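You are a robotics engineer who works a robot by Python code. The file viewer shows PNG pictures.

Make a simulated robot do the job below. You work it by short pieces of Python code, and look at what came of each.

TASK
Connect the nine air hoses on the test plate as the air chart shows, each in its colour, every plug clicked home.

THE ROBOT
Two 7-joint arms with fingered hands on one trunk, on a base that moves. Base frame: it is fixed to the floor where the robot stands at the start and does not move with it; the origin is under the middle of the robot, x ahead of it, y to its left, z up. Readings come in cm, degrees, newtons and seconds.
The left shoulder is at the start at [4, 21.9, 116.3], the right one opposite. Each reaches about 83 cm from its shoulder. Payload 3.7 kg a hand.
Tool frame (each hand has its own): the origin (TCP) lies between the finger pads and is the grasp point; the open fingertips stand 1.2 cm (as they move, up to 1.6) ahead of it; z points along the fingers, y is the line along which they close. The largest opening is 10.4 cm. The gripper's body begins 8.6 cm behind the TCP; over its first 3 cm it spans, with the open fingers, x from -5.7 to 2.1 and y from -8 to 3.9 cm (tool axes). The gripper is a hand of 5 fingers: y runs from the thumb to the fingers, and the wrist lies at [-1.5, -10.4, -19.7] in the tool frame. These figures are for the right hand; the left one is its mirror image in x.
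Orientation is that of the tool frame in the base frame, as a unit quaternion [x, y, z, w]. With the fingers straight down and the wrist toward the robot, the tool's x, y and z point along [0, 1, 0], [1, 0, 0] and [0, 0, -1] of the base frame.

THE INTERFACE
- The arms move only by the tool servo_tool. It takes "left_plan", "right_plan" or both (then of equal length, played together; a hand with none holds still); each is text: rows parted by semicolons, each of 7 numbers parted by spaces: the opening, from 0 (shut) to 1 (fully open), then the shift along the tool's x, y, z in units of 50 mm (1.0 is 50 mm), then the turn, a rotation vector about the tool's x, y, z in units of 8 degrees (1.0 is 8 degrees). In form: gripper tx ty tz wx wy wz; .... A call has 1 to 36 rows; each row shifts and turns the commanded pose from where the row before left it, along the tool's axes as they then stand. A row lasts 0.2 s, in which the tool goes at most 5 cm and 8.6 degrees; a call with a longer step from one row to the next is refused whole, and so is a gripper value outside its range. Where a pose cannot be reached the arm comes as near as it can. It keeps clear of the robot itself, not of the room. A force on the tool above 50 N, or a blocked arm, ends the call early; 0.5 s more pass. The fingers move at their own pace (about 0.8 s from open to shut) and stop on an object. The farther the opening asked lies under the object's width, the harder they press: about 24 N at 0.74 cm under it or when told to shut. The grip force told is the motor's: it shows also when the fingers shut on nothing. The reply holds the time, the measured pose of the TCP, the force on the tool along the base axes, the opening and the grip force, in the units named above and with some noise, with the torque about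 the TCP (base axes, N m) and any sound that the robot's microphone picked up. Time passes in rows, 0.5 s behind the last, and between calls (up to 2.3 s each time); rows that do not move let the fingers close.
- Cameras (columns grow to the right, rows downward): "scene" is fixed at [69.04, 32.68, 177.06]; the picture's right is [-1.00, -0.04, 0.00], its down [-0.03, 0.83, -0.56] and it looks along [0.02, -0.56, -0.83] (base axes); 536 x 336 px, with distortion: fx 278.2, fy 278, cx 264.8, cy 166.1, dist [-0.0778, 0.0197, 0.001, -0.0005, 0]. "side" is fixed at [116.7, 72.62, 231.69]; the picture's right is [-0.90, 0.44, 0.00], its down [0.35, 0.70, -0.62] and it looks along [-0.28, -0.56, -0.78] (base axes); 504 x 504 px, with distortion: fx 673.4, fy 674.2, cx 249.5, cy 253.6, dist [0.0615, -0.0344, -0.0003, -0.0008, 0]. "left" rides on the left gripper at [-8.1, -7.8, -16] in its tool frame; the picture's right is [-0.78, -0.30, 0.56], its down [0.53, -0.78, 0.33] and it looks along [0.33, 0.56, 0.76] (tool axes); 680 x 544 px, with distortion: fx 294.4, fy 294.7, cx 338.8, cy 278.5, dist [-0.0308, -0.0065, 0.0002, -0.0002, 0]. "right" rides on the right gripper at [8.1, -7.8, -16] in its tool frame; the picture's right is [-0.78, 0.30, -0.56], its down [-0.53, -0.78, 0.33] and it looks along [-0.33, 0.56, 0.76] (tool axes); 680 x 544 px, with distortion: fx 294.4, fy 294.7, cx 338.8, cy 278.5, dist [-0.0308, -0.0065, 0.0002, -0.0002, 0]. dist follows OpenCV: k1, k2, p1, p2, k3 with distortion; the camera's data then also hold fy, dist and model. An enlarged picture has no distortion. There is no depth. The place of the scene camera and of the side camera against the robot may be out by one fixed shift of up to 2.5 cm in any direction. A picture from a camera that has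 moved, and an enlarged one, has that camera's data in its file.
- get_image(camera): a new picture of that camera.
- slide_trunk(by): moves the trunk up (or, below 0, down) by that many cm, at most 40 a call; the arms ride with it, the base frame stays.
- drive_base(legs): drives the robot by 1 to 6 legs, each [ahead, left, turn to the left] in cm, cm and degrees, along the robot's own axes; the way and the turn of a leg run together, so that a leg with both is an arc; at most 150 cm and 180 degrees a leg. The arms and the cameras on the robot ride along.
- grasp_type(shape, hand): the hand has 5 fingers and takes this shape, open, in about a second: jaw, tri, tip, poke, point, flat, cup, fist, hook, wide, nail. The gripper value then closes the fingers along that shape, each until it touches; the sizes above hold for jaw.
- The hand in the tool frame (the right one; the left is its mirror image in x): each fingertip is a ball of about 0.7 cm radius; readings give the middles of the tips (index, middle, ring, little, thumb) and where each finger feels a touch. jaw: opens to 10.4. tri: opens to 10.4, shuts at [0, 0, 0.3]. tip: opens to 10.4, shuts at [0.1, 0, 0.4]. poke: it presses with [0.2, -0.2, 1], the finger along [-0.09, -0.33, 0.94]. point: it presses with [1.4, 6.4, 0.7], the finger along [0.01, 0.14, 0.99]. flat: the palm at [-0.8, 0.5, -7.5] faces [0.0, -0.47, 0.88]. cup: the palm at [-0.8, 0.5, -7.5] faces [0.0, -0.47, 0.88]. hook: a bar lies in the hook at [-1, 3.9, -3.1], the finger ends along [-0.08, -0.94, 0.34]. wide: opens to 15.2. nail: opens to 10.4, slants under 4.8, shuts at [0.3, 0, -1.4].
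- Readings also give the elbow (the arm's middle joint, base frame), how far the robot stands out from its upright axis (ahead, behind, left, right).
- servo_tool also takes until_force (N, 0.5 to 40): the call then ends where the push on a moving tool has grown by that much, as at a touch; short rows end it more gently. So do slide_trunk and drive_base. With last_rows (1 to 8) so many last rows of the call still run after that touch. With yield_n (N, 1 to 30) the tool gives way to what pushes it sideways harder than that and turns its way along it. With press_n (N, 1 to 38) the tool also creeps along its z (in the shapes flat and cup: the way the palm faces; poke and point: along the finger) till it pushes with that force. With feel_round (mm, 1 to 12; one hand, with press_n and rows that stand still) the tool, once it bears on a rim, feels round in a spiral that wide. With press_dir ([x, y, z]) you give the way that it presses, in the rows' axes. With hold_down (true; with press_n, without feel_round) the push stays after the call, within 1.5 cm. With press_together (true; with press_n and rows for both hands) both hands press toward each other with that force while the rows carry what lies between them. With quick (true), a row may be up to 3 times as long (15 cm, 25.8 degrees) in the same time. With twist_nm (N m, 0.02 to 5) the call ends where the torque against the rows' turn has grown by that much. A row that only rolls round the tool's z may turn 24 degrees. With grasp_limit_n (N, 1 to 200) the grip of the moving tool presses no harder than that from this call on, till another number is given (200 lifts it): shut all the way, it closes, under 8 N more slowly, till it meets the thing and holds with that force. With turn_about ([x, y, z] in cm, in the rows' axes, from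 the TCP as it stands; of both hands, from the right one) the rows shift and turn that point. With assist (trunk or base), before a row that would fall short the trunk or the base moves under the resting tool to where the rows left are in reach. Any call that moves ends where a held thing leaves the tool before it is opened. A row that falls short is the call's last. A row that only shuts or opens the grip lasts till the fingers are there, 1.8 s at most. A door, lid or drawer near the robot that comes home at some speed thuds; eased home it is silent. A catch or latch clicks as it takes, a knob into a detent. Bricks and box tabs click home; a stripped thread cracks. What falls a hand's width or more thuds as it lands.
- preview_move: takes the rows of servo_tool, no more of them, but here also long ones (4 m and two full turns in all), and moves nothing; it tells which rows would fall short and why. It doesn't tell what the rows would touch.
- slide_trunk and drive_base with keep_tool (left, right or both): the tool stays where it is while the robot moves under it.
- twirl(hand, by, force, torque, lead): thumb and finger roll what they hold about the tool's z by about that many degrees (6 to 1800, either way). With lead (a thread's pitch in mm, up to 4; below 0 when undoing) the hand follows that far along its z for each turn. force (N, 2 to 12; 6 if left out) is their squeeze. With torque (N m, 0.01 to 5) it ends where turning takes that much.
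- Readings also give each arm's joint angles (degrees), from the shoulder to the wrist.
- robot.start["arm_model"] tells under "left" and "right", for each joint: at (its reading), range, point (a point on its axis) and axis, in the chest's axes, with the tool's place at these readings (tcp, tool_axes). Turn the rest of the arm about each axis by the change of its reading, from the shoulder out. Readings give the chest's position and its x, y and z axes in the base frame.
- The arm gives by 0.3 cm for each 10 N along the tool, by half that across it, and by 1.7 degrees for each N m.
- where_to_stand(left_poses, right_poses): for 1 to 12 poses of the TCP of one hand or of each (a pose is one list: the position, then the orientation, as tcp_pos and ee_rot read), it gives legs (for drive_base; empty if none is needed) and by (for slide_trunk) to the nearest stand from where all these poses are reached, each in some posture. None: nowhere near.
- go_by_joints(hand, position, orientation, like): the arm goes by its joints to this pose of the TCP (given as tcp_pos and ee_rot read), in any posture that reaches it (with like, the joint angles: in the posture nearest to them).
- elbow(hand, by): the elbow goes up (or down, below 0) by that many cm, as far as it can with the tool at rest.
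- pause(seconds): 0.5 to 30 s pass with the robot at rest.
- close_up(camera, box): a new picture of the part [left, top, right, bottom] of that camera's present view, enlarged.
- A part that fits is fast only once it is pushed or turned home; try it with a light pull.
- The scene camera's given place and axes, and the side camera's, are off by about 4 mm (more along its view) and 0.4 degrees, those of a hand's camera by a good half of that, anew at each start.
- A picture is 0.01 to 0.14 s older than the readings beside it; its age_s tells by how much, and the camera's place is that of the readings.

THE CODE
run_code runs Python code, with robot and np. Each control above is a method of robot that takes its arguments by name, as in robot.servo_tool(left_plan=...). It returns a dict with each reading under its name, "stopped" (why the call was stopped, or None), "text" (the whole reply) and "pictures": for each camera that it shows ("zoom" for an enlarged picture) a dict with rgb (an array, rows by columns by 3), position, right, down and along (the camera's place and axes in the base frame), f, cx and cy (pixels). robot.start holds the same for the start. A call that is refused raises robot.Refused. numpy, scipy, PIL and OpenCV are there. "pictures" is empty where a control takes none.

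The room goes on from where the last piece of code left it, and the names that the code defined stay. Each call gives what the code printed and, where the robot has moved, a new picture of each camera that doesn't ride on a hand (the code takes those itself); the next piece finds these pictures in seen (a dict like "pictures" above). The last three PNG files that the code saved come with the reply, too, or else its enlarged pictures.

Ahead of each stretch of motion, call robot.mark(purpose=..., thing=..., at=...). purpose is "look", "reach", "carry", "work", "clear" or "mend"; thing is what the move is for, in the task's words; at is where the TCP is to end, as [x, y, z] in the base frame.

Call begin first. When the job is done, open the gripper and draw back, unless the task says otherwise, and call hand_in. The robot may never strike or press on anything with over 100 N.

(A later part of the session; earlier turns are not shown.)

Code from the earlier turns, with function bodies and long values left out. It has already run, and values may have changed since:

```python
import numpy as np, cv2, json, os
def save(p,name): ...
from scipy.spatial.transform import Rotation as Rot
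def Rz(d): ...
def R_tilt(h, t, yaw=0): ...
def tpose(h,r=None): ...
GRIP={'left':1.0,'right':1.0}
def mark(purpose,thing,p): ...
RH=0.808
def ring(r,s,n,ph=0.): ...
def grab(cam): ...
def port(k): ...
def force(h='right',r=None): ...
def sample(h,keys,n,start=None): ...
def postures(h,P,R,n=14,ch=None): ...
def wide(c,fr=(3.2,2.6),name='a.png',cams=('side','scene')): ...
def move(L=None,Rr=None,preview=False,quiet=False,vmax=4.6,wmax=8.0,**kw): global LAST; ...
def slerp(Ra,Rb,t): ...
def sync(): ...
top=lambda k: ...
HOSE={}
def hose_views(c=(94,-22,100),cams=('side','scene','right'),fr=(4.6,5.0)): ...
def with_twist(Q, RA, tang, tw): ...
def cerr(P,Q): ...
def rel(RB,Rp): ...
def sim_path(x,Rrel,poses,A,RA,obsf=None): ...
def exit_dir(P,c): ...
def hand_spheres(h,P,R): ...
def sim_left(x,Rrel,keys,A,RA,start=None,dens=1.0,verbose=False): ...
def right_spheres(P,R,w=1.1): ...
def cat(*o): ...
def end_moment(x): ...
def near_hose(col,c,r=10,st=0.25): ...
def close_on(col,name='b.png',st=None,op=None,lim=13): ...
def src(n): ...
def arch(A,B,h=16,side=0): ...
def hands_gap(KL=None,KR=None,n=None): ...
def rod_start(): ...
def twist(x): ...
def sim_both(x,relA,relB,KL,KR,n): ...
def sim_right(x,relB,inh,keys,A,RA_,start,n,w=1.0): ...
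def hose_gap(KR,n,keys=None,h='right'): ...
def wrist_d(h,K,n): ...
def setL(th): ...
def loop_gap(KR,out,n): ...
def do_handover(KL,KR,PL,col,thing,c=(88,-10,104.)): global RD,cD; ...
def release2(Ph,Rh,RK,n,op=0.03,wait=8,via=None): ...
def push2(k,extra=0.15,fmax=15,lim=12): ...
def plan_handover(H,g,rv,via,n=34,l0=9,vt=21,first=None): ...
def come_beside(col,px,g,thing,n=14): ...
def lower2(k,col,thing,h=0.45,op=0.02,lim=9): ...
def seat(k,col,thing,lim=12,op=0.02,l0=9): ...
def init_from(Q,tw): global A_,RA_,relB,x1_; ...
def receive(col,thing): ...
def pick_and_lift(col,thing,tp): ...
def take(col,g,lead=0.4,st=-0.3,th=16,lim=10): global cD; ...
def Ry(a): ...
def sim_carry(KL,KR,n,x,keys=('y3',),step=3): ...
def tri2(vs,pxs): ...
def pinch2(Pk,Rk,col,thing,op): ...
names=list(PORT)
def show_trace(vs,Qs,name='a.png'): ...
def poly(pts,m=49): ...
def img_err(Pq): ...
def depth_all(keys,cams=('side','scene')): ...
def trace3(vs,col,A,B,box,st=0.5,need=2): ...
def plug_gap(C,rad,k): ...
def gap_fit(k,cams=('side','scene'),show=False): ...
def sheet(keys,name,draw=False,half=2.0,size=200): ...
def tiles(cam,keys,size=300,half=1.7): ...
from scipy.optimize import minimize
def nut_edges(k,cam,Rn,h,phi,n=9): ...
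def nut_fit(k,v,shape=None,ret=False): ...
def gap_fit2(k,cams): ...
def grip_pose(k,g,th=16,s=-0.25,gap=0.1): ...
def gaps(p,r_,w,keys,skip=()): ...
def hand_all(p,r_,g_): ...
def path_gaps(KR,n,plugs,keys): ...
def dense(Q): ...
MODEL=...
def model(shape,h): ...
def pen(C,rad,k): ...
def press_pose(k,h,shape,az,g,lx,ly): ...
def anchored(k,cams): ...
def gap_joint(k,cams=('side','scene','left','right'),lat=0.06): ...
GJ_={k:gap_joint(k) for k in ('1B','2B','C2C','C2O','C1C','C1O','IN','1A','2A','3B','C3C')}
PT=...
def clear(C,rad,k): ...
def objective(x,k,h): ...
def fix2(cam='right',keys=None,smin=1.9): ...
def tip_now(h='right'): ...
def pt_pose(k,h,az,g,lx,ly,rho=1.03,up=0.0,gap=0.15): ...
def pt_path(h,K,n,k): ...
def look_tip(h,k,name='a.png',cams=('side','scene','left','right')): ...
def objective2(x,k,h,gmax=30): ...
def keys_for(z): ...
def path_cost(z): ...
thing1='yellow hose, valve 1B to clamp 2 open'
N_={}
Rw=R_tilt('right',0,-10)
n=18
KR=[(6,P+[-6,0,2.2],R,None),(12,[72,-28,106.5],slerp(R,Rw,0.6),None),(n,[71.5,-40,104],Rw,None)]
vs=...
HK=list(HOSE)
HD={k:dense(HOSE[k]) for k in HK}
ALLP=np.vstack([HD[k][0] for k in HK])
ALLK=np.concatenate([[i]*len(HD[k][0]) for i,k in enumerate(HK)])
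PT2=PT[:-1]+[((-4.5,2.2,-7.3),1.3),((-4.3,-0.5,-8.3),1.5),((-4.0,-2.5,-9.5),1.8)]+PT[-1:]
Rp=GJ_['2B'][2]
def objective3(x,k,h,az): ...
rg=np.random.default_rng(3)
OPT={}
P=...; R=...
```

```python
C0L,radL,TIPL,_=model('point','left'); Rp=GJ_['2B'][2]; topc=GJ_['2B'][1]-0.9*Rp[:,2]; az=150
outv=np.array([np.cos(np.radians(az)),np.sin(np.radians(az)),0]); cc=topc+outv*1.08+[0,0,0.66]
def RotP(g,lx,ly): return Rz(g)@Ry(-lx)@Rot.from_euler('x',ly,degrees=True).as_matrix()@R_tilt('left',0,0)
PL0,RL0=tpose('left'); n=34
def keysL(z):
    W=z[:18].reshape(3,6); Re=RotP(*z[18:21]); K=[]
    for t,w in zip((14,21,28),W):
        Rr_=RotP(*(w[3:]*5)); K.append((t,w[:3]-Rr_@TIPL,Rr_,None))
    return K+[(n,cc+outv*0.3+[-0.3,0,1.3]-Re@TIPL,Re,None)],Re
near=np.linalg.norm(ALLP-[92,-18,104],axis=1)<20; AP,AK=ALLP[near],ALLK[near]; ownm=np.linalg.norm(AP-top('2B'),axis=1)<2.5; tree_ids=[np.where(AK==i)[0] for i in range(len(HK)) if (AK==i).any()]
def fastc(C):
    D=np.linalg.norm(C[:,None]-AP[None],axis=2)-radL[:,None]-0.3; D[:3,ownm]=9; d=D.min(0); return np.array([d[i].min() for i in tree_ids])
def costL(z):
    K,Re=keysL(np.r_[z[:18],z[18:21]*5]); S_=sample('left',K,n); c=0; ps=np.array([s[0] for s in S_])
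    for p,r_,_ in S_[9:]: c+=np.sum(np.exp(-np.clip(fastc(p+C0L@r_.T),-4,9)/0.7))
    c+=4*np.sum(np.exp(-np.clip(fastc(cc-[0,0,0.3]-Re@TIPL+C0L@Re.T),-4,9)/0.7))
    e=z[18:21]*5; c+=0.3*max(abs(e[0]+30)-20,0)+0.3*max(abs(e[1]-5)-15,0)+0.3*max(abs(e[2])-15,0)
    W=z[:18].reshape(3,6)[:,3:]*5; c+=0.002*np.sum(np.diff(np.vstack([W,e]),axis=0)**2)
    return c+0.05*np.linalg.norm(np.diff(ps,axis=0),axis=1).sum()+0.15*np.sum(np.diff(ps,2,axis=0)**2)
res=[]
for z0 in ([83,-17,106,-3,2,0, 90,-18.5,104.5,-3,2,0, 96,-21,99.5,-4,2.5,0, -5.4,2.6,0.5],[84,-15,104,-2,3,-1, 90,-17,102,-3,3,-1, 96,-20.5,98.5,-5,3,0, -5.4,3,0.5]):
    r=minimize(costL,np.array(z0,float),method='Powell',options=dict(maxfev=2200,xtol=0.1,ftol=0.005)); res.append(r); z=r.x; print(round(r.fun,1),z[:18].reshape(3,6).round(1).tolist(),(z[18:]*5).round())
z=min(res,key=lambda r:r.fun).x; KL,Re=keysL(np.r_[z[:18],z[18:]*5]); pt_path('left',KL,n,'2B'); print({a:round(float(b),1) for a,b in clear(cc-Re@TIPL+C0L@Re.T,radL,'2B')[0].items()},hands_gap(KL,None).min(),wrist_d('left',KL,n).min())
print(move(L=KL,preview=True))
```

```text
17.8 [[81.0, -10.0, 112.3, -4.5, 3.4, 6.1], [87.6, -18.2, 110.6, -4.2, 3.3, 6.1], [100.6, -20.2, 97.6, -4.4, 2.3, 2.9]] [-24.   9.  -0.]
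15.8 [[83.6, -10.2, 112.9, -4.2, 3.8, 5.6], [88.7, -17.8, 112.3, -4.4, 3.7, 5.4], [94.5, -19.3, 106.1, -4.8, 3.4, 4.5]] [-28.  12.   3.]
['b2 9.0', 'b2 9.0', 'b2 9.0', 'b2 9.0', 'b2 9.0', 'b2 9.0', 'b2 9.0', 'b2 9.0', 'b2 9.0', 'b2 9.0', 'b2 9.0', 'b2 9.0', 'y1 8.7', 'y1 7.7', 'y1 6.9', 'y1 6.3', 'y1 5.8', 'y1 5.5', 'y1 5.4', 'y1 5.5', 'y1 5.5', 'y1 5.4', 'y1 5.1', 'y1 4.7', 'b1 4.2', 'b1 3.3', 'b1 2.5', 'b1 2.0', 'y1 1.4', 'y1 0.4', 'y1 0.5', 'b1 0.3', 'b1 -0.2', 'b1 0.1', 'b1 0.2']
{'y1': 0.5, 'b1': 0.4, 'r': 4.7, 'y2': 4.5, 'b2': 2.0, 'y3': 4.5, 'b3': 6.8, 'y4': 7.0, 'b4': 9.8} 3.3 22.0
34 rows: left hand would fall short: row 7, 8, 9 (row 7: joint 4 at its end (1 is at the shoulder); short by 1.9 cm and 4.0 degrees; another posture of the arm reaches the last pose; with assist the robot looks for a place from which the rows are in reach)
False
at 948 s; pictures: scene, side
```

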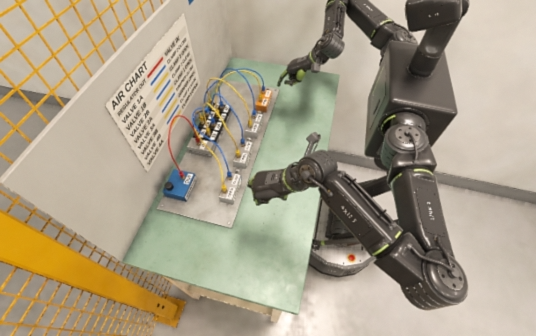

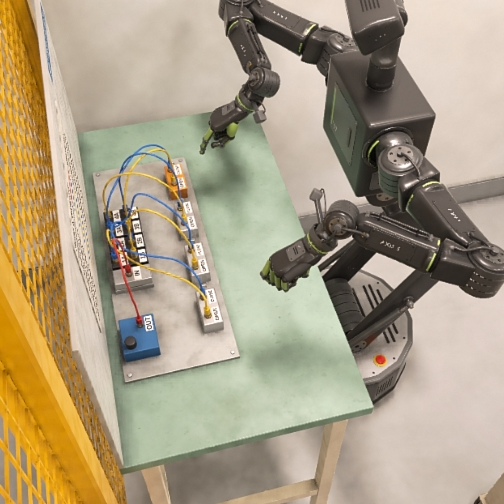

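```python
thing2='blue hose, valve 2B to clamp 1 close'
Ra=RotP(-20,16,22); Rb=RotP(-22,17,24)
KL1=[(7,np.array([84,3,113.5])-slerp(RL0,Ra,0.4)@TIPL,slerp(RL0,Ra,0.4),None),(14,np.array([87,-11,115])-Ra@TIPL,Ra,None),(20,np.array([90.5,-18,111])-Rb@TIPL,Rb,None)]
pt_path('left',KL1,20,'2B'); print(hands_gap(KL1,None),wrist_d('left',KL1,20).min())
if hands_gap(KL1,None).min()>2.5 and move(L=KL1,preview=True):
    mark('mend',thing2,cc-Re@TIPL)
    LAST=robot.grasp_type(shape='point',hand='left'); sync(); GRIP['left']=1.0
    move(L=KL1); fix2('left'); print(LAST['left_fingertips'],tip_now('left')); wide((93,-18,108),fr=(6,6),name='a.png'); save(grab('left'),'b.png')
```

```text
['b2 9.0', 'b2 9.0', 'b2 9.0', 'b2 9.0', 'b2 9.0', 'b2 9.0', 'b2 9.0', 'b2 9.0', 'b2 9.0', 'b2 9.0', 'b2 9.0', 'y1 8.9', 'y1 7.6', 'y1 6.5', 'y1 5.8', 'y1 5.1', 'y1 4.2', 'y1 3.8', 'y1 3.9', 'y1 4.2', 'y1 4.4']
[29.7 29.4 28.8 27.9 26.8 25.6 24.4 23.2 21.7 19.8 17.6 15.4 13.3 11.4  9.9  8.5  7.1  5.9  5.1  4.7  4.6] 28.0
20 rows: every row is in reach
t=955.0 stopped=None
 l P[ 85.28 -14.49 109.92] e[-14.6  22.9 -18.4] F[ 0.3 -0.6 -0.3] w=0.00 gf=0.0 q[ 82  36 -76 124  31 -94  52]
 r P[ 71.35 -40.12 104.02] e[-10.   -0.1  -0.2] F[-0.1 -0.7 -0.6] w=0.00 gf=0.0 q[ 106   46 -102  142   60  -91  107]
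  elbows [ 65.  14. 119.] [ 60. -69. 128.]
  off target {'left': array([0.05, 0.03, 0.23])}
fix2 left [-0.1   0.05  0.01] {'1B': (2.4, 0.04), 'C2O': (2.3, 0.03), 'C2C': (2.1, 0.01), 'C3O': (2.7, 0.01)}
[[-1.33, 6.29, 0.03], [0.93, -0.69, -5.7], [2.6, -1.03, -6.24], [3.73, -0.96, -6.71], [-1.81, 3.11, -2.7]] [ 90.47 -17.87 111.21]
at 955 s; pictures: scene, side, a.png, b.png
```

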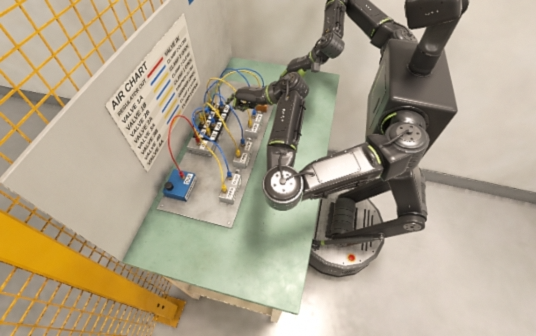

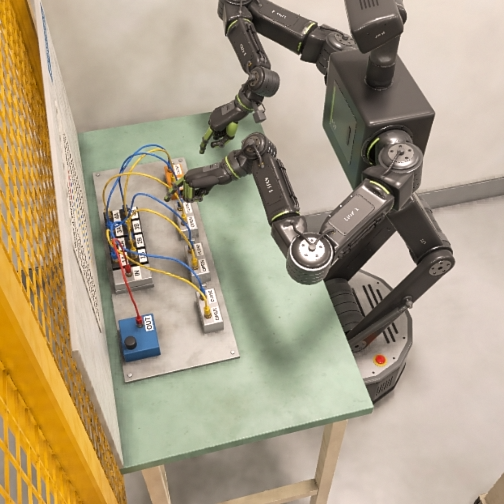

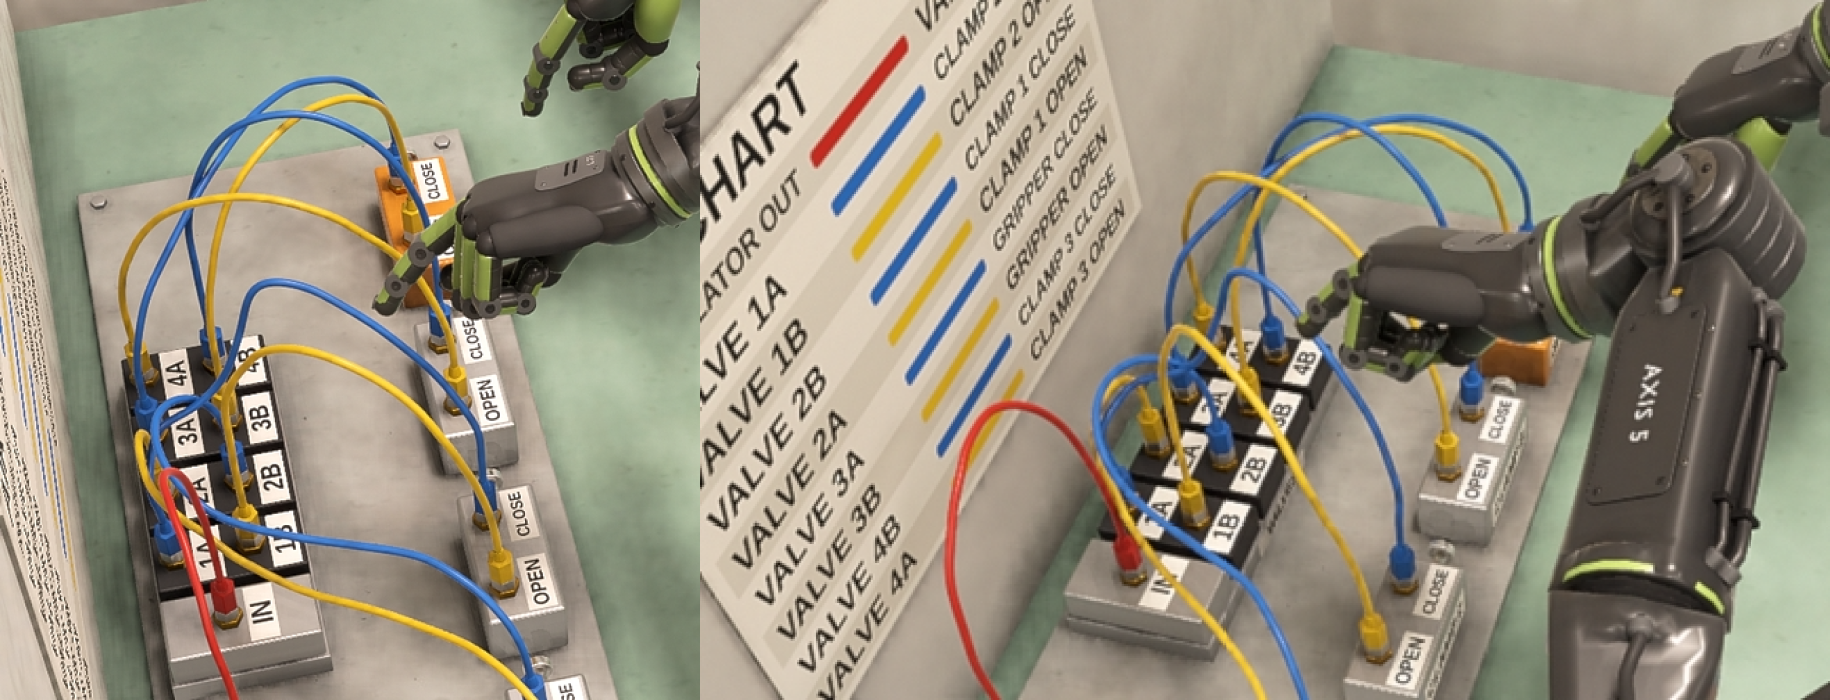

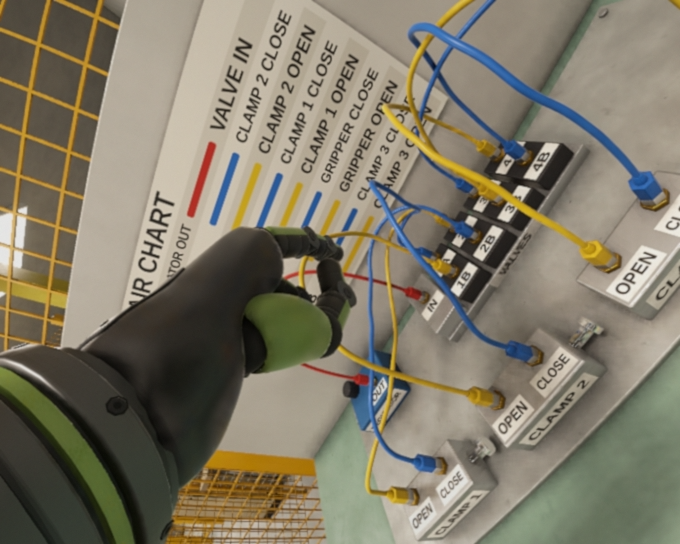

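```python
n=20
def keysL2(z):
    W=z[:18].reshape(3,6); Re=RotP(*(z[18:21]*5)); K=[]
    for t,w in zip((6,11,16),W):
        Rr_=RotP(*(w[3:]*5)); K.append((t,w[:3]-Rr_@TIPL,Rr_,None))
    return K+[(n,cc+outv*0.2+[0,0,0.9]-Re@TIPL,Re,None)],Re
def costL2(z):
    K,Re=keysL2(z); S_=sample('left',K,n); c=0; ps=np.array([s[0] for s in S_])
    for p,r_,_ in S_[2:]: c+=np.sum(np.exp(-np.clip(fastc(p+C0L@r_.T),-4,9)/0.5))
    c+=4*np.sum(np.exp(-np.clip(fastc(cc-[0,0,0.3]-Re@TIPL+C0L@Re.T),-4,9)/0.5))
    e=z[18:21]*5; c+=0.3*max(abs(e[0]+30)-20,0)+0.3*max(abs(e[1]-5)-15,0)+0.3*max(abs(e[2])-15,0)
    W=z[:18].reshape(3,6)[:,3:]*5; c+=0.001*np.sum(np.diff(np.vstack([[-22,17,24],W,e]),axis=0)**2)
    return c+0.05*np.linalg.norm(np.diff(ps,axis=0),axis=1).sum()+0.4*np.sum(np.diff(ps,2,axis=0)**2)
z0=np.array([94,-19.3,106.3,-4.8,3.4,4.5, 97,-21,101.5,-5.2,3,3, 99,-22.5,97.8,-5.5,2.6,1.4, -5.6,2.4,0.6])
r=minimize(costL2,z0,method='Powell',options=dict(maxfev=3000,xtol=0.05,ftol=0.003)); z=r.x; print(round(r.fun,1),z[:18].reshape(3,6).round(1).tolist(),(z[18:]*5).round())
KL2,Re=keysL2(z); pt_path('left',KL2,n,'2B'); print(hands_gap(KL2,None).min())
worst=min(fastc(p+C0L@r_.T).min() for p,r_,_ in sample('left',KL2,n)); START_L=tpose('left')
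if worst>-0.4 and move(L=KL2,preview=True):
    move(L=KL2,until_force=3); fix2('left'); look_tip('left','2B'); wide((95,-20,103),fr=(8,8),name='b.png'); save(grab('left'),'c.png')
```

```text
11.8 [[93.4, -18.0, 107.6, -3.6, 3.9, 6.6], [98.7, -19.5, 100.4, -4.0, 2.8, 3.9], [101.9, -21.0, 95.8, -3.2, 1.9, 1.0]] [-23.  12.  -2.]
['y1 4.3', 'y1 4.2', 'y1 4.1', 'y1 3.9', 'b1 3.7', 'b1 3.3', 'b1 2.8', 'b1 1.7', 'b1 1.0', 'y1 0.7', 'y1 0.6', 'b1 0.5', 'y1 0.4', 'b1 0.5', 'b1 0.8', 'y1 0.9', 'y1 1.0', 'y1 0.9', 'b1 0.7', 'b1 0.4', 'b1 0.3']
4.6
20 rows: every row is in reach
t=964.2 stopped=None
 l P[ 94.86 -20.01  94.29] e[-22.9  -1.4 -12.5] F[-0.2  0.3 -0.2] w=0.00 gf=0.0 q[ 67  31 -77  90  38 -51  47]
 r P[ 71.35 -40.13 104.02] e[-10.   -0.1  -0.2] F[-0.5  1.  -0.1] w=0.00 gf=0.1 q[ 106   46 -102  142   60  -91  107]
  elbows [ 65.  11. 112.] [ 61. -69. 129.]
  off target {'left': array([ 0.04, -0.13, -0.18])}
fix2 left [0.01 0.23 0.07] {'2B': (2.1, 0.04), '3A': (2.0, 0.03), '3B': (2.8, 0.0), '4A': (2.5, 0.02), '4B': (2.9, 0.03)}
tip rel [-0.99  0.64  4.11] rho 1.17 az 147 [-1.33, 6.29, 0.03]
at 964 s; pictures: scene, side, a.png, b.png, c.png
```

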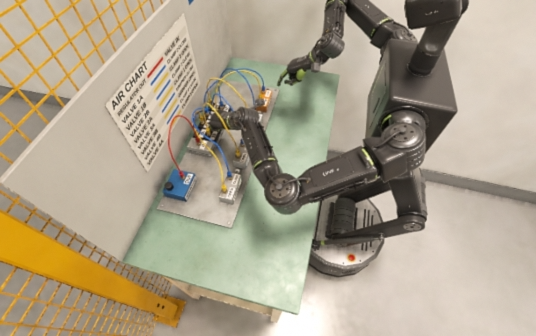

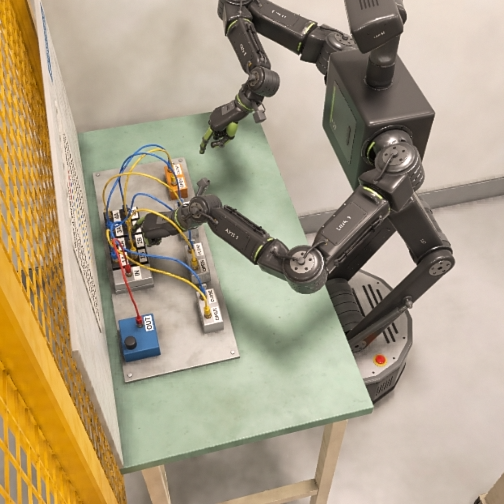

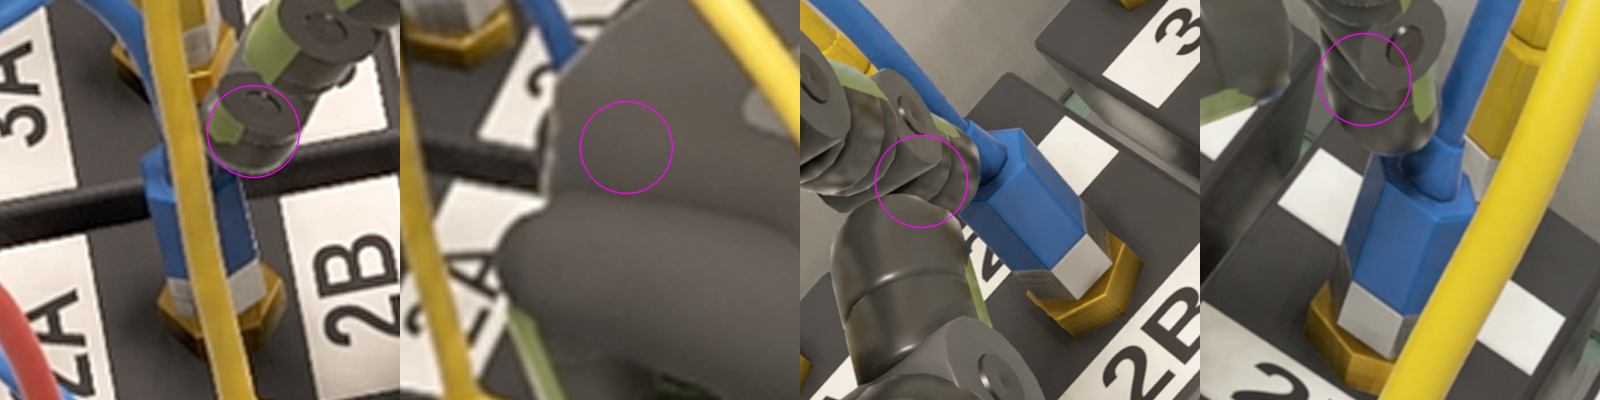

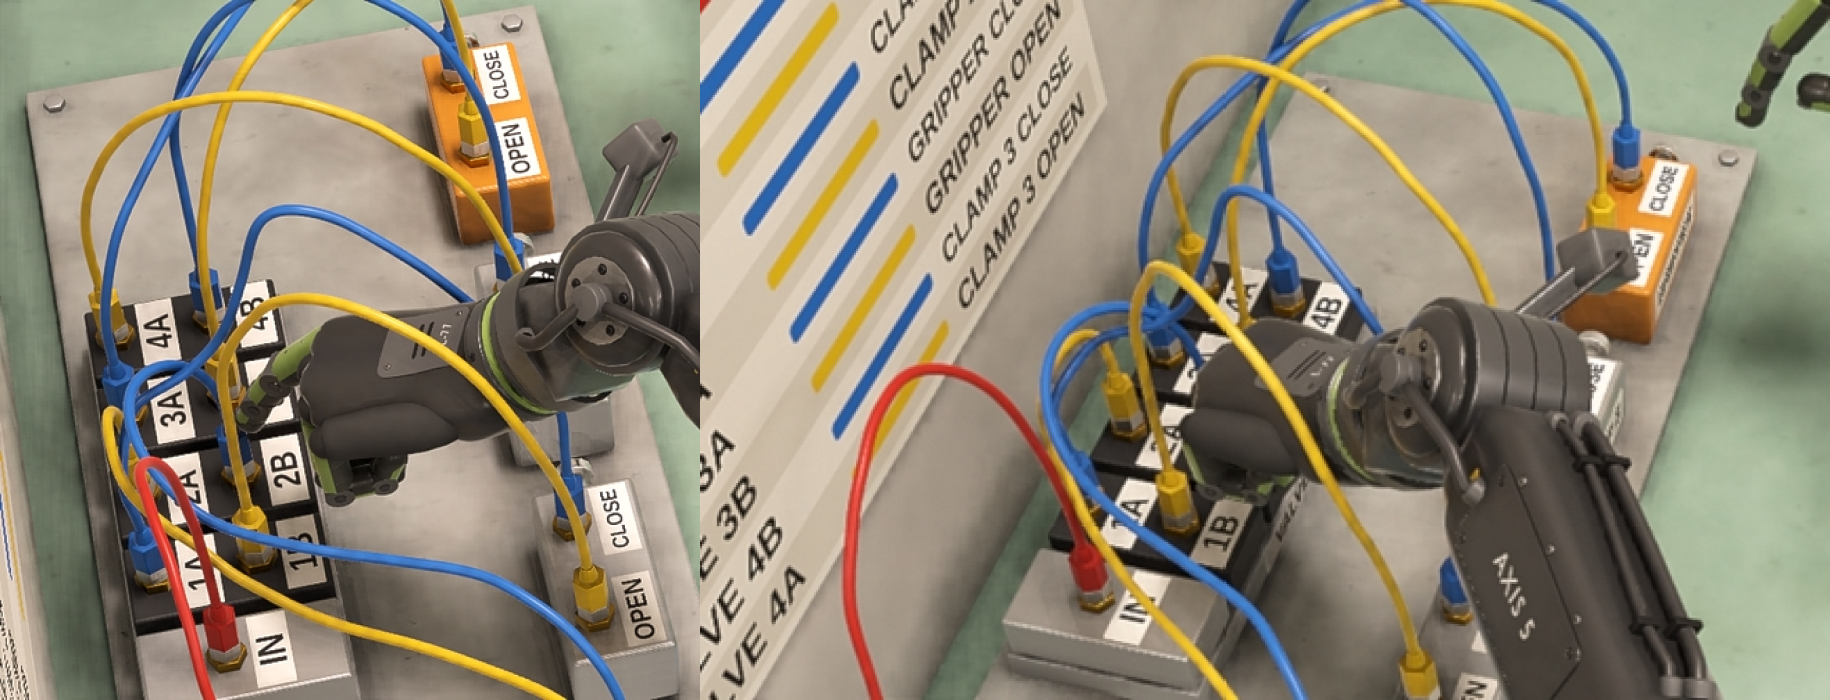

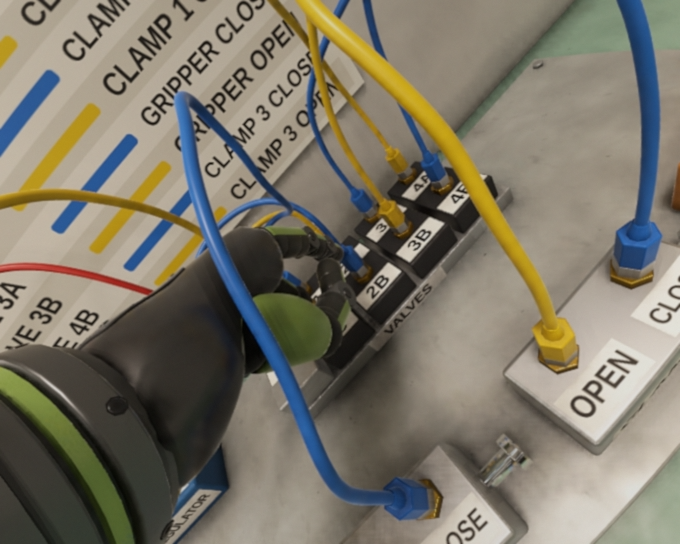

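```python
P,R=tpose('left'); d=np.array([0.03,-0.14,0]); mark('work',thing2,P+d-[0,0,1.0])
r=move(L=[(3,P+d-[0,0,0.75],R,None),(6,P+d+outv*0.12-[0,0,1.4],R,None),(8,P+d+outv*0.12-[0,0,1.4],R,None)]); print(force('left'))
look_tip('left','2B'); GJ_['2B']=gap_joint('2B',cams=('side','left','right'))
```

```text
t=965.8 stopped=None
 l P[ 94.81 -20.17  93.13] e[-23.1  -1.6 -12.9] F[-1.2 -0.   3.1] w=0.00 gf=0.0 q[ 66  30 -77  89  36 -49  47]
 r P[ 71.32 -40.13 104.03] e[-10.   -0.1  -0.2] F[ 0.  -0.2 -0.1] w=0.00 gf=0.2 q[ 106   46 -102  142   60  -91  107]
  | left_touch: [[-1.29, 6.89, 0.42], -, -, -, -]
  elbows [ 65.  11. 111.] [ 61. -69. 129.]
  off target {'left': array([ 0.01, -0.31,  0.16])}
[-1.23 -0.01  3.09]
tip rel [-0.98  0.15  3.07] rho 0.99 az 171 [-1.38, 6.43, -0.09]
2B gap 0.08/0.09 lat [ 0.01 -0.01] axis [-0.06  0.06] sc 45 ['side', 'left']
at 966 s; pictures: scene, side, a.png
```

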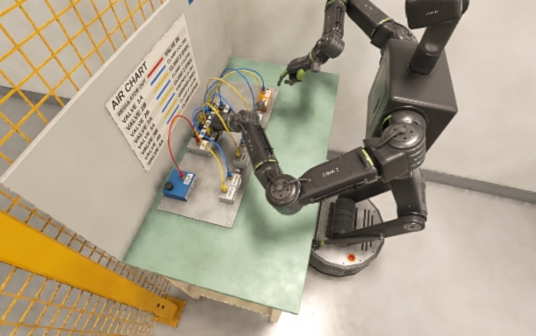

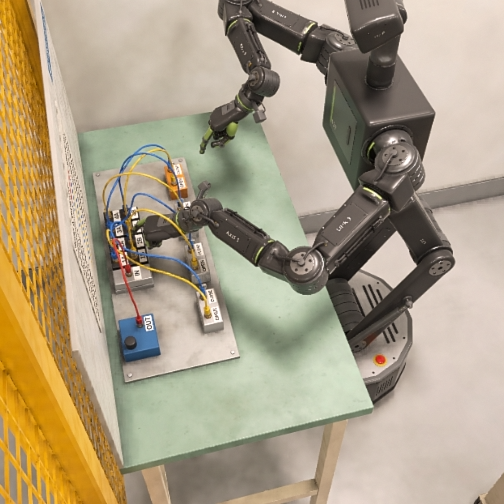

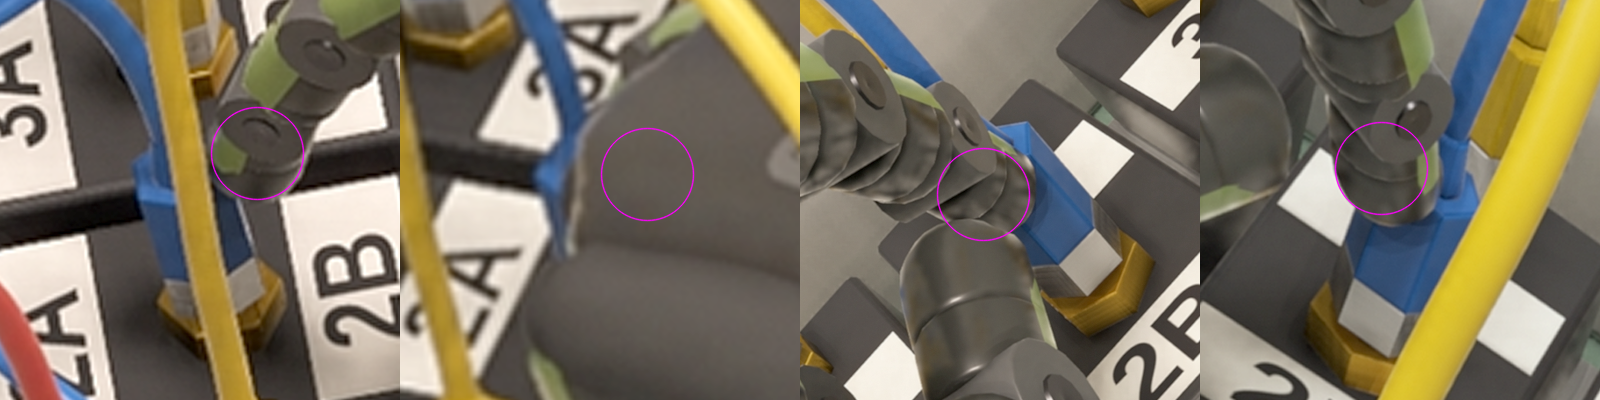

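```python
P,R=tpose('left')
r=move(L=[(2,P+[-0.05,0.15,-0.3],R,None),(5,P+[-0.14,0.42,-0.7],R,None),(7,P+[-0.14,0.42,-0.7],R,None)]); print(force('left'))
look_tip('left','2B'); GJ_['2B']=gap_joint('2B',cams=('side','left','right'))
```

```text
t=967.7 stopped=None
 l P[ 94.94 -19.95  92.92] e[-23.4  -1.9 -14.2] F[-2.5 -0.2  9.2] w=0.00 gf=0.0 q[ 64  31 -77  89  35 -48  48]
 r P[ 71.16 -40.13 104.06] e[-10.   -0.1  -0.3] F[ 0.1  0.3 -0.3] w=0.00 gf=0.0 q[ 106   46 -103  142   60  -91  107]
  | left_touch: [[-1.54, 7.01, 0.37], -, -, -, -]
  elbows [ 64.  11. 110.] [ 61. -69. 128.]
  off target {'left': array([ 0.27, -0.2 ,  0.49])}
[-2.5  -0.18  9.25]
tip rel [-0.84  0.32  3.13] rho 0.90 az 159 [-1.4, 6.53, -0.18]
2B gap 0.03/0.03 lat [-0.03  0.02] axis [-0.04  0.01] sc 44 ['side', 'left']
at 968 s; pictures: scene, side, a.png
```

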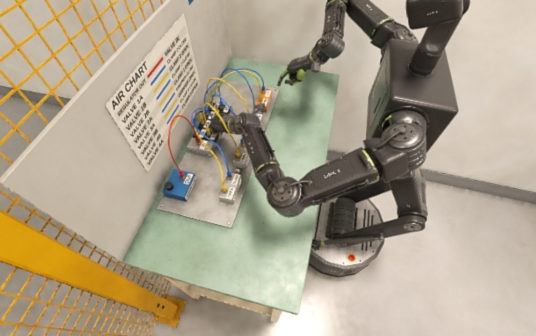

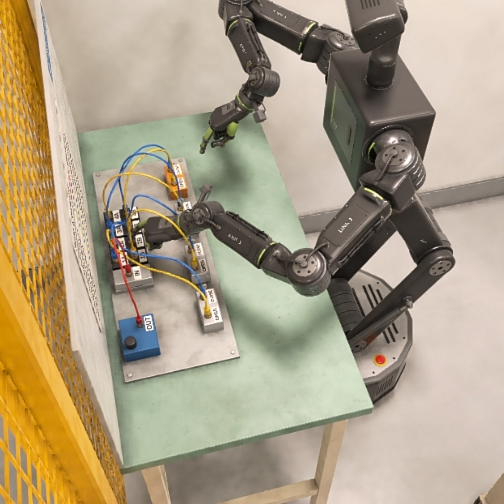

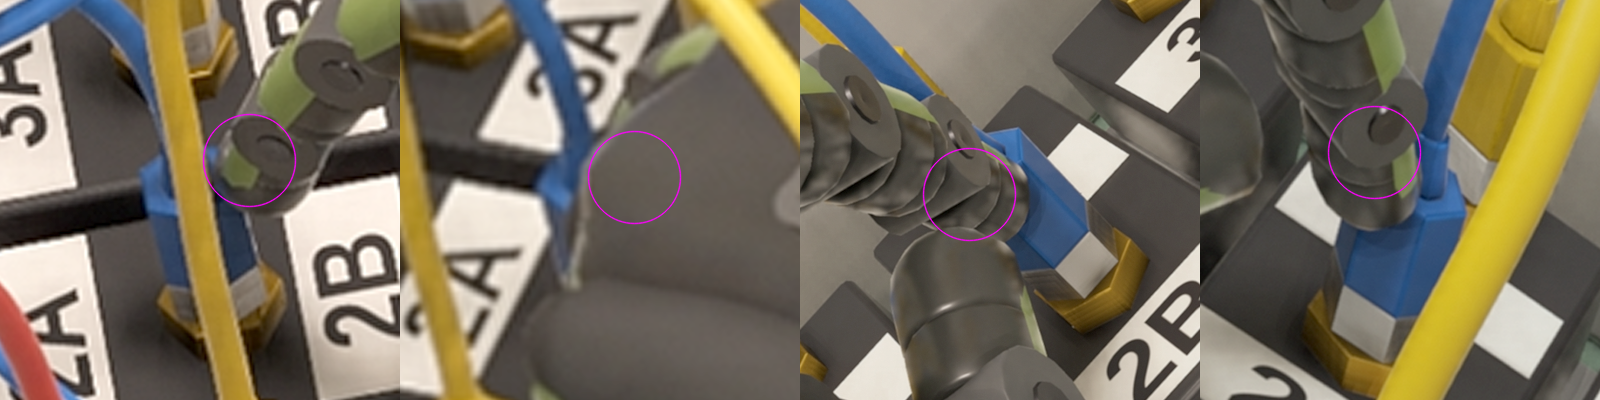

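```python
print('KL2'); 
for k in KL2: print(k[0], np.round(k[1],2), k[3])
print('KL1'); 
for k in KL1: print(k[0], np.round(k[1],2), k[3])
print(tpose('left'))
print(tpose('right'))
print(TIPL, START_L)
```

```text
KL2
6 [ 87.9  -15.01 106.18] None
11 [ 93.35 -16.18  99.33] None
16 [ 96.27 -17.92  94.93] None
20 [ 94.82 -19.88  94.47] None
KL1
7 [ 77.94   5.13 112.9 ] None
14 [ 81.61  -7.69 113.76] None
20 [ 85.23 -14.52 109.69] None
(array([ 94.94, -19.95,  92.92]), array([[ 0.4 ,  0.89,  0.21],
       [ 0.92, -0.38, -0.13],
       [-0.03,  0.25, -0.97]]))
(array([ 71.16, -40.13, 104.06]), array([[ 0.17,  0.98,  0.  ],
       [ 0.98, -0.17, -0.  ],
       [-0.  ,  0.  , -1.  ]]))
[-1.37  6.3   0.  ] (array([ 85.19, -14.45, 109.93]), array([[ 0.23,  0.89,  0.4 ],
       [ 0.89, -0.36,  0.28],
       [ 0.39,  0.29, -0.87]]))
at 968 s; pictures: none, as the robot has not moved
```

```python
P,R=tpose('left')
K0=[(3,P+np.array([-0.3,0.3,1.7]),R,None)]
KB=[(3,P+np.array([-0.2,0.3,1.6]),R,None),(7,KL2[2][1],KL2[2][2],None),(12,KL2[1][1],KL2[1][2],None),(17,KL2[0][1],KL2[0][2],None),(20,KL1[2][1],KL1[2][2],None),(25,KL1[1][1],KL1[1][2],None),(30,KL1[0][1],KL1[0][2],None),(35,np.array([69,11,108.5]),R_tilt('left',0,0),None)]
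pt_path('left',KB,35,'2B')
print(wrist_d('left',KB,35))
print(move(L=KB,preview=True))
for k in KB: print(k[0],(k[1]+k[2]@TIPL).round(1))
print(port('2B'))
```

```text
['y1 0.5', 'b1 0.4', 'b1 0.3', 'b1 0.5', 'b1 0.6', 'y1 0.8', 'y1 0.9', 'y1 1.0', 'y1 1.0', 'b1 0.7', 'b1 0.4', 'y1 0.4', 'b1 0.5', 'y1 0.6', 'y1 0.7', 'b1 1.0', 'b1 1.5', 'b1 2.8', 'b1 3.3', 'b1 4.0', 'y1 4.4', 'y1 4.3', 'y1 4.3', 'y1 4.5', 'y1 5.1', 'y1 5.8', 'y1 6.8', 'y1 8.5', 'b2 9.0', 'b2 9.0', 'b2 9.0', 'b2 9.0', 'b2 9.0', 'b2 9.0', 'b2 9.0', 'b2 9.0']
[45. 45. 45. 45. 45. 45. 46. 46. 46. 45. 44. 43. 41. 40. 39. 38. 37. 36. 35. 34. 33. 33. 32. 31. 31. 30. 29. 30. 30. 31. 32. 31. 30. 29. 28. 28.]
35 rows: every row is in reach
True
3 [ 99.8 -23.3  96.1]
7 [101.9 -21.   95.8]
12 [ 98.7 -19.5 100.4]
17 [ 93.4 -18.  107.6]
20 [ 90.5 -18.  111. ]
25 [ 87. -11. 115.]
30 [ 84.    3.  113.5]
35 [ 75.3   9.6 108.5]
[101.01 -24.    91.62]
at 968 s; pictures: scene, side
```

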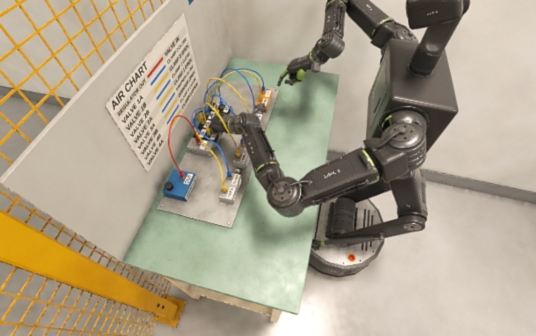

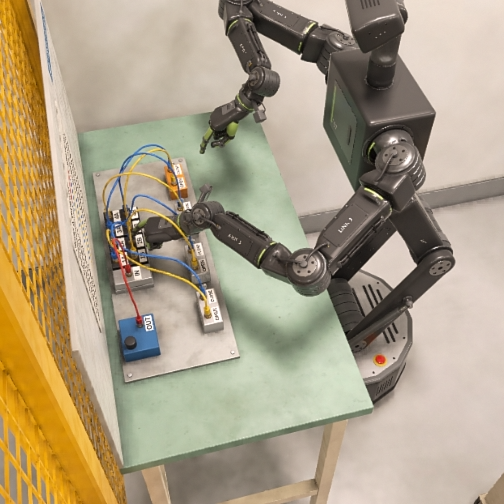

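```python
mark('clear',thing2,[69,11,108.5])
P,R=tpose('left')
r=move(L=[(3,P+np.array([-0.1,0.5,2.1]),R,None)])
print(force('left'))
KB2=[(4,KL2[2][1],KL2[2][2],None),(9,KL2[1][1],KL2[1][2],None),(14,KL2[0][1],KL2[0][2],None),(18,KL1[2][1],KL1[2][2],None)]
pt_path('left',KB2,18,'2B')
if np.linalg.norm(force('left'))<2.5:
    r=move(L=KB2,until_force=3)
    print(r['stopped'],force('left'))
save(grab('left'),'l')
```

```text
t=969.0 stopped=None
 l P[ 94.6  -19.03  94.36] e[-22.8  -1.5 -12.5] F[-0.2  0.3  0.2] w=0.00 gf=0.0 q[ 66  32 -76  91  38 -51  46]
 r P[ 71.31 -40.07 104.08] e[-9.9 -0.1 -0.1] F[-0.1 -1.  -0.5] w=0.00 gf=0.0 q[ 106   46 -102  142   60  -91  107]
  elbows [ 64.  12. 112.] [ 60. -69. 128.]
  off target {'left': array([-0.24,  0.41, -0.66])}
[-0.16  0.27  0.2 ]
['y1 0.4', 'y1 0.5', 'y1 0.7', 'y1 0.8', 'y1 1.0', 'b1 1.0', 'b1 0.7', 'b1 0.4', 'y1 0.4', 'b1 0.5', 'y1 0.6', 'y1 0.7', 'b1 1.0', 'b1 1.6', 'b1 2.8', 'b1 3.4', 'y1 3.9', 'y1 4.2', 'y1 4.4']
t=978.0 stopped=None
 l P[ 85.35 -14.59 109.75] e[-14.6  22.8 -18.5] F[-0.4 -1.   0.7] w=9.63 gf=0.1 q[ 82  36 -76 124  31 -94  52]
 r P[ 71.31 -40.07 104.06] e[-9.9 -0.1 -0.1] F[ 0.2 -0.1  0.3] w=0.00 gf=0.0 q[ 106   46 -102  142   60  -91  107]
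  elbows [ 65.  14. 119.] [ 61. -69. 128.]
  off target {'left': array([ 0.12, -0.07,  0.06])}
None [-0.4  -1.01  0.7 ]
Traceback (most recent call last):
  File "code393", line 10, in <module>
    save(grab('left'),'l')
    ~~~~^^^^^^^^^^^^^^^^^^
  File "code1", line 8, in save
    Image.fromarray(np.asarray(p['rgb']).astype(np.uint8)).save(name)
    ~~~~~~~~~~~~~~~~~~~~~~~~~~~~~~~~~~~~~~~~~~~~~~~~~~~~~~~~~~~^^^^^^
ValueError: unknown file extension:
at 978 s; pictures: scene, side
```

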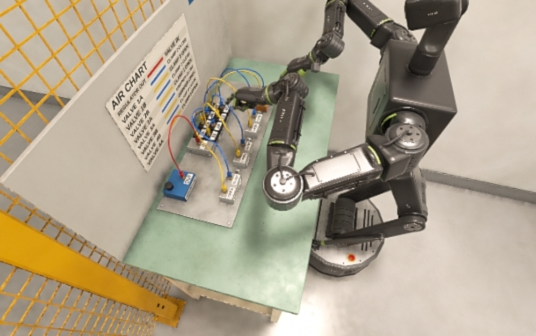

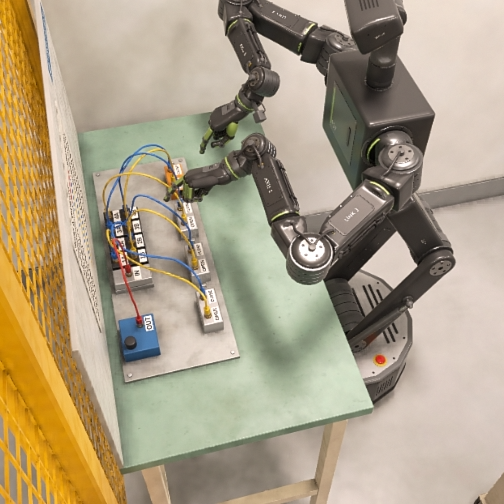

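```python
print(LAST['text'])
save(grab('left'),'l.png')
for k in names:
    try: gap_joint(k)
    except Exception as e: print(k,'err',e)
```

```text
time_s: 978.0
left_tcp_pos: [80.34, -32.34, 109.8]
left_ee_rot: [0.84, 0.481, 0.248, 0.033]
left_force: [-0.6, -0.9, 0.7]
left_ft_torque: [0.01, -0.03, 0.0]
left_grip_width: 9.63
left_gripper_force: 0.1
left_shape: point
left_fingertips: [[-1.28, 6.35, 0.05], [0.93, -0.69, -5.7], [2.6, -1.03, -6.24], [3.73, -0.96, -6.71], [-1.81, 3.11, -2.7]]
left_joint angles: [82.2, 36.0, -76.2, 124.0, 31.0, -93.9, 52.5]
left_elbow: [66.52, -0.44, 119.24]
right_tcp_pos: [61.21, -54.15, 104.04]
right_ee_rot: [0.83, 0.557, 0.001, 0.002]
right_force: [0.2, -0.1, 0.3]
right_ft_torque: [-0.01, 0.0, -0.01]
right_grip_width: 0.0
right_gripper_force: 0.0
right_shape: point
right_fingertips: [[1.32, 6.26, 0.03], [-1.04, -0.69, -5.83], [-2.47, -0.96, -6.22], [-3.74, -0.87, -6.68], [1.84, 3.12, -2.78]]
right_joint angles: [106.1, 46.1, -102.2, 142.3, 60.4, -91.2, 106.7]
right_elbow: [44.83, -80.01, 128.0]
left joints allow a turn about the tool's z of: [230.0, -30.0]
trunk travel left (down, up): [-46.1, 1.1]
robot x, y, heading: [28.25, -31.86, -12.6]
stands out: [57.5, 29.9, 45.8, 50.2]
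chest position: [28.34, -31.93, 122.06]
chest axes: [[0.9763, -0.2165, -0.0023], [0.2165, 0.9763, 0.0002], [0.0022, -0.0007, 1.0]]
stops so far: 3
OUT gap -0.01/-0.01 lat [0.05 0.01] axis [ 0.04 -0.02] sc 147 ['side', 'scene', 'left']
IN gap 0.03/0.03 lat [ 0.01 -0.05] axis [ 0.03 -0.01] sc 210 ['side', 'scene', 'left', 'right']
1A gap 0.02/0.02 lat [ 0.01 -0.02] axis [-0.03 -0.03] sc 138 ['side', 'scene', 'right']
1B gap 0.01/0.01 lat [0.02 0.  ] axis [0.02 0.  ] sc 206 ['side', 'scene', 'left', 'right']
2A gap -0.17/-0.19 lat [-0.01 -0.05] axis [-0.12  0.12] sc 53 ['side', 'scene']
2B gap 0.01/0.01 lat [ 0.   -0.03] axis [-0.01 -0.01] sc 129 ['side', 'scene', 'left']
3A gap 0.01/0.01 lat [-0.   -0.01] axis [-0.03  0.01] sc 101 ['side', 'scene', 'left']
3B gap 0.07/0.07 lat [ 0.04 -0.03] axis [ 0.04 -0.01] sc 152 ['side', 'scene', 'left', 'right']
4A gap 0.04/0.04 lat [0.06 0.02] axis [-0.02 -0.04] sc 113 ['side', 'scene', 'left']
4B gap 0.02/0.02 lat [0.01 0.01] axis [0.01 0.01] sc 139 ['side', 'scene', 'left']
C1O gap 0.02/0.02 lat [ 0.   -0.01] axis [-0.05  0.03] sc 159 ['side', 'scene', 'left']
C1C gap 0.03/0.03 lat [ 0.02 -0.01] axis [-0.04  0.03] sc 138 ['side', 'scene', 'left']
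C2O gap 0.02/0.03 lat [0.03 0.03] axis [-0.03 -0.  ] sc 226 ['side', 'scene', 'left', 'right']
C2C gap 0.01/0.01 lat [0.01 0.02] axis [0.01 0.01] sc 181 ['side', 'scene', 'left', 'right']
C3O gap -0.03/-0.06 lat [ 0.04 -0.02] axis [ 0.02 -0.  ] sc 193 ['side', 'scene', 'left', 'right']
C3C gap 0.03/0.03 lat [ 0.04 -0.03] axis [0.04 0.03] sc 200 ['side', 'scene', 'left', 'right']
GO gap 0.13/0.13 lat [ 0.08 -0.04] axis [ 0.04 -0.02] sc 11 ['side', 'scene']
GC gap -0.05/-0.07 lat [-0.05 -0.05] axis [-0.05  0.06] sc 31 ['side', 'scene']
at 978 s; pictures: l.png
```

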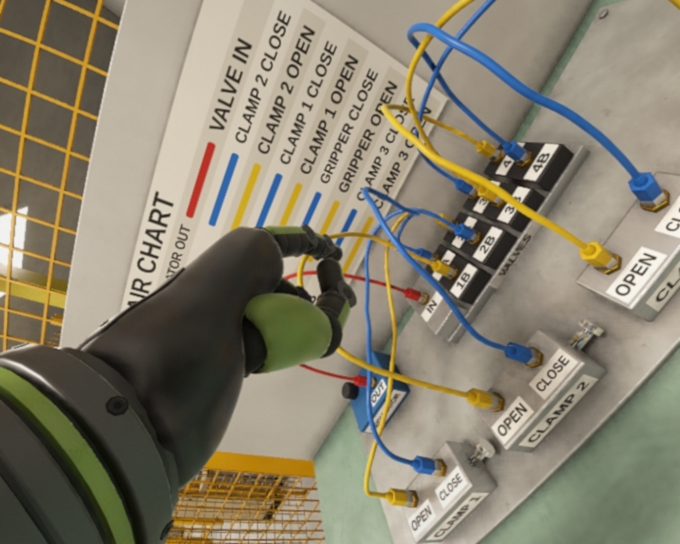

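```python
KB3=[(6,KL1[1][1],KL1[1][2],None),(12,KL1[0][1],KL1[0][2],None),(18,np.array([69,11,108.5]),R_tilt('left',0,0),None)]
pt_path('left',KB3,18,'2B')
if move(L=KB3,preview=True):
    mark('clear','air hoses',[69,11,108.5])
    r=move(L=KB3)
    print(r['stopped'],force('left'))
for k in names:
    try: gap_joint(k)
    except Exception as e: print(k,'err',e)
save(grab('left'),'l.png'); save(grab('right'),'r.png')
```

```text
['y1 4.4', 'y1 4.2', 'y1 3.9', 'y1 3.8', 'y1 4.2', 'y1 5.1', 'y1 5.8', 'y1 6.6', 'y1 7.9', 'b2 9.0', 'b2 9.0', 'b2 9.0', 'b2 9.0', 'b2 9.0', 'b2 9.0', 'b2 9.0', 'b2 9.0', 'b2 9.0', 'b2 9.0']
18 rows: every row is in reach
t=982.7 stopped=None
 l P[ 68.86  11.   108.28] e[-0.2 -0.   0.1] F[-0.4  0.   0.7] w=9.63 gf=0.1 q[ 74 103 -61 137  79 -66  40]
 r P[ 71.24 -39.99 104.06] e[-10.1  -0.1  -0.2] F[-0.3  0.5  0.9] w=0.00 gf=0.1 q[ 106   46 -102  142   60  -91  107]
  elbows [ 34.  28. 125.] [ 61. -69. 128.]
  off target {'left': array([-0.14, -0.  , -0.22])}
None [-0.41  0.01  0.7 ]
OUT gap 0.02/0.02 lat [0.05 0.  ] axis [ 0.03 -0.03] sc 108 ['side', 'scene']
IN gap 0.01/0.02 lat [0.03 0.01] axis [0.04 0.01] sc 208 ['side', 'scene', 'left', 'right']
1A gap 0.03/0.03 lat [-0.03 -0.04] axis [-0.06 -0.04] sc 166 ['side', 'scene', 'left', 'right']
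1B gap 0.01/0.01 lat [ 0.01 -0.01] axis [ 0.01 -0.  ] sc 150 ['side', 'scene', 'right']
2A gap 0.02/0.02 lat [ 0.04 -0.02] axis [-0.    0.01] sc 124 ['side', 'scene', 'left']
2B gap 0.00/0.00 lat [ 0.01 -0.04] axis [-0.   -0.01] sc 203 ['side', 'scene', 'left', 'right']
3A gap 0.01/0.00 lat [-0.01  0.03] axis [-0.02  0.01] sc 67 ['side', 'scene']
3B gap 0.07/0.07 lat [ 0.04 -0.03] axis [ 0.05 -0.01] sc 114 ['side', 'scene', 'right']
4A gap -0.00/0.01 lat [-0.01 -0.05] axis [-0.05 -0.05] sc 59 ['side', 'scene']
4B gap 0.02/0.04 lat [-0.02  0.01] axis [ 0.   -0.01] sc 80 ['side', 'scene']
C1O gap 0.02/0.02 lat [ 0.02 -0.01] axis [-0.03  0.03] sc 157 ['side', 'scene', 'left']
C1C gap 0.04/0.04 lat [ 0.02 -0.01] axis [-0.03  0.03] sc 136 ['side', 'scene', 'left']
C2O gap 0.04/0.03 lat [ 0.02 -0.  ] axis [-0.03 -0.02] sc 241 ['side', 'scene', 'left', 'right']
C2C gap -0.00/-0.00 lat [0.01 0.  ] axis [0.01 0.  ] sc 204 ['side', 'scene', 'left', 'right']
C3O gap -0.03/-0.03 lat [ 0.03 -0.04] axis [ 0.03 -0.01] sc 210 ['side', 'scene', 'left', 'right']
C3C gap 0.01/0.02 lat [ 0.02 -0.03] axis [0.04 0.03] sc 134 ['side', 'scene', 'right']
GO gap 0.05/0.05 lat [ 0.02 -0.01] axis [0.01 0.01] sc 80 ['side', 'scene']
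GC gap 0.06/0.03 lat [ 0.02 -0.02] axis [-0.01  0.01] sc 84 ['side', 'scene']
at 983 s; pictures: scene, side, l.png, r.png
```

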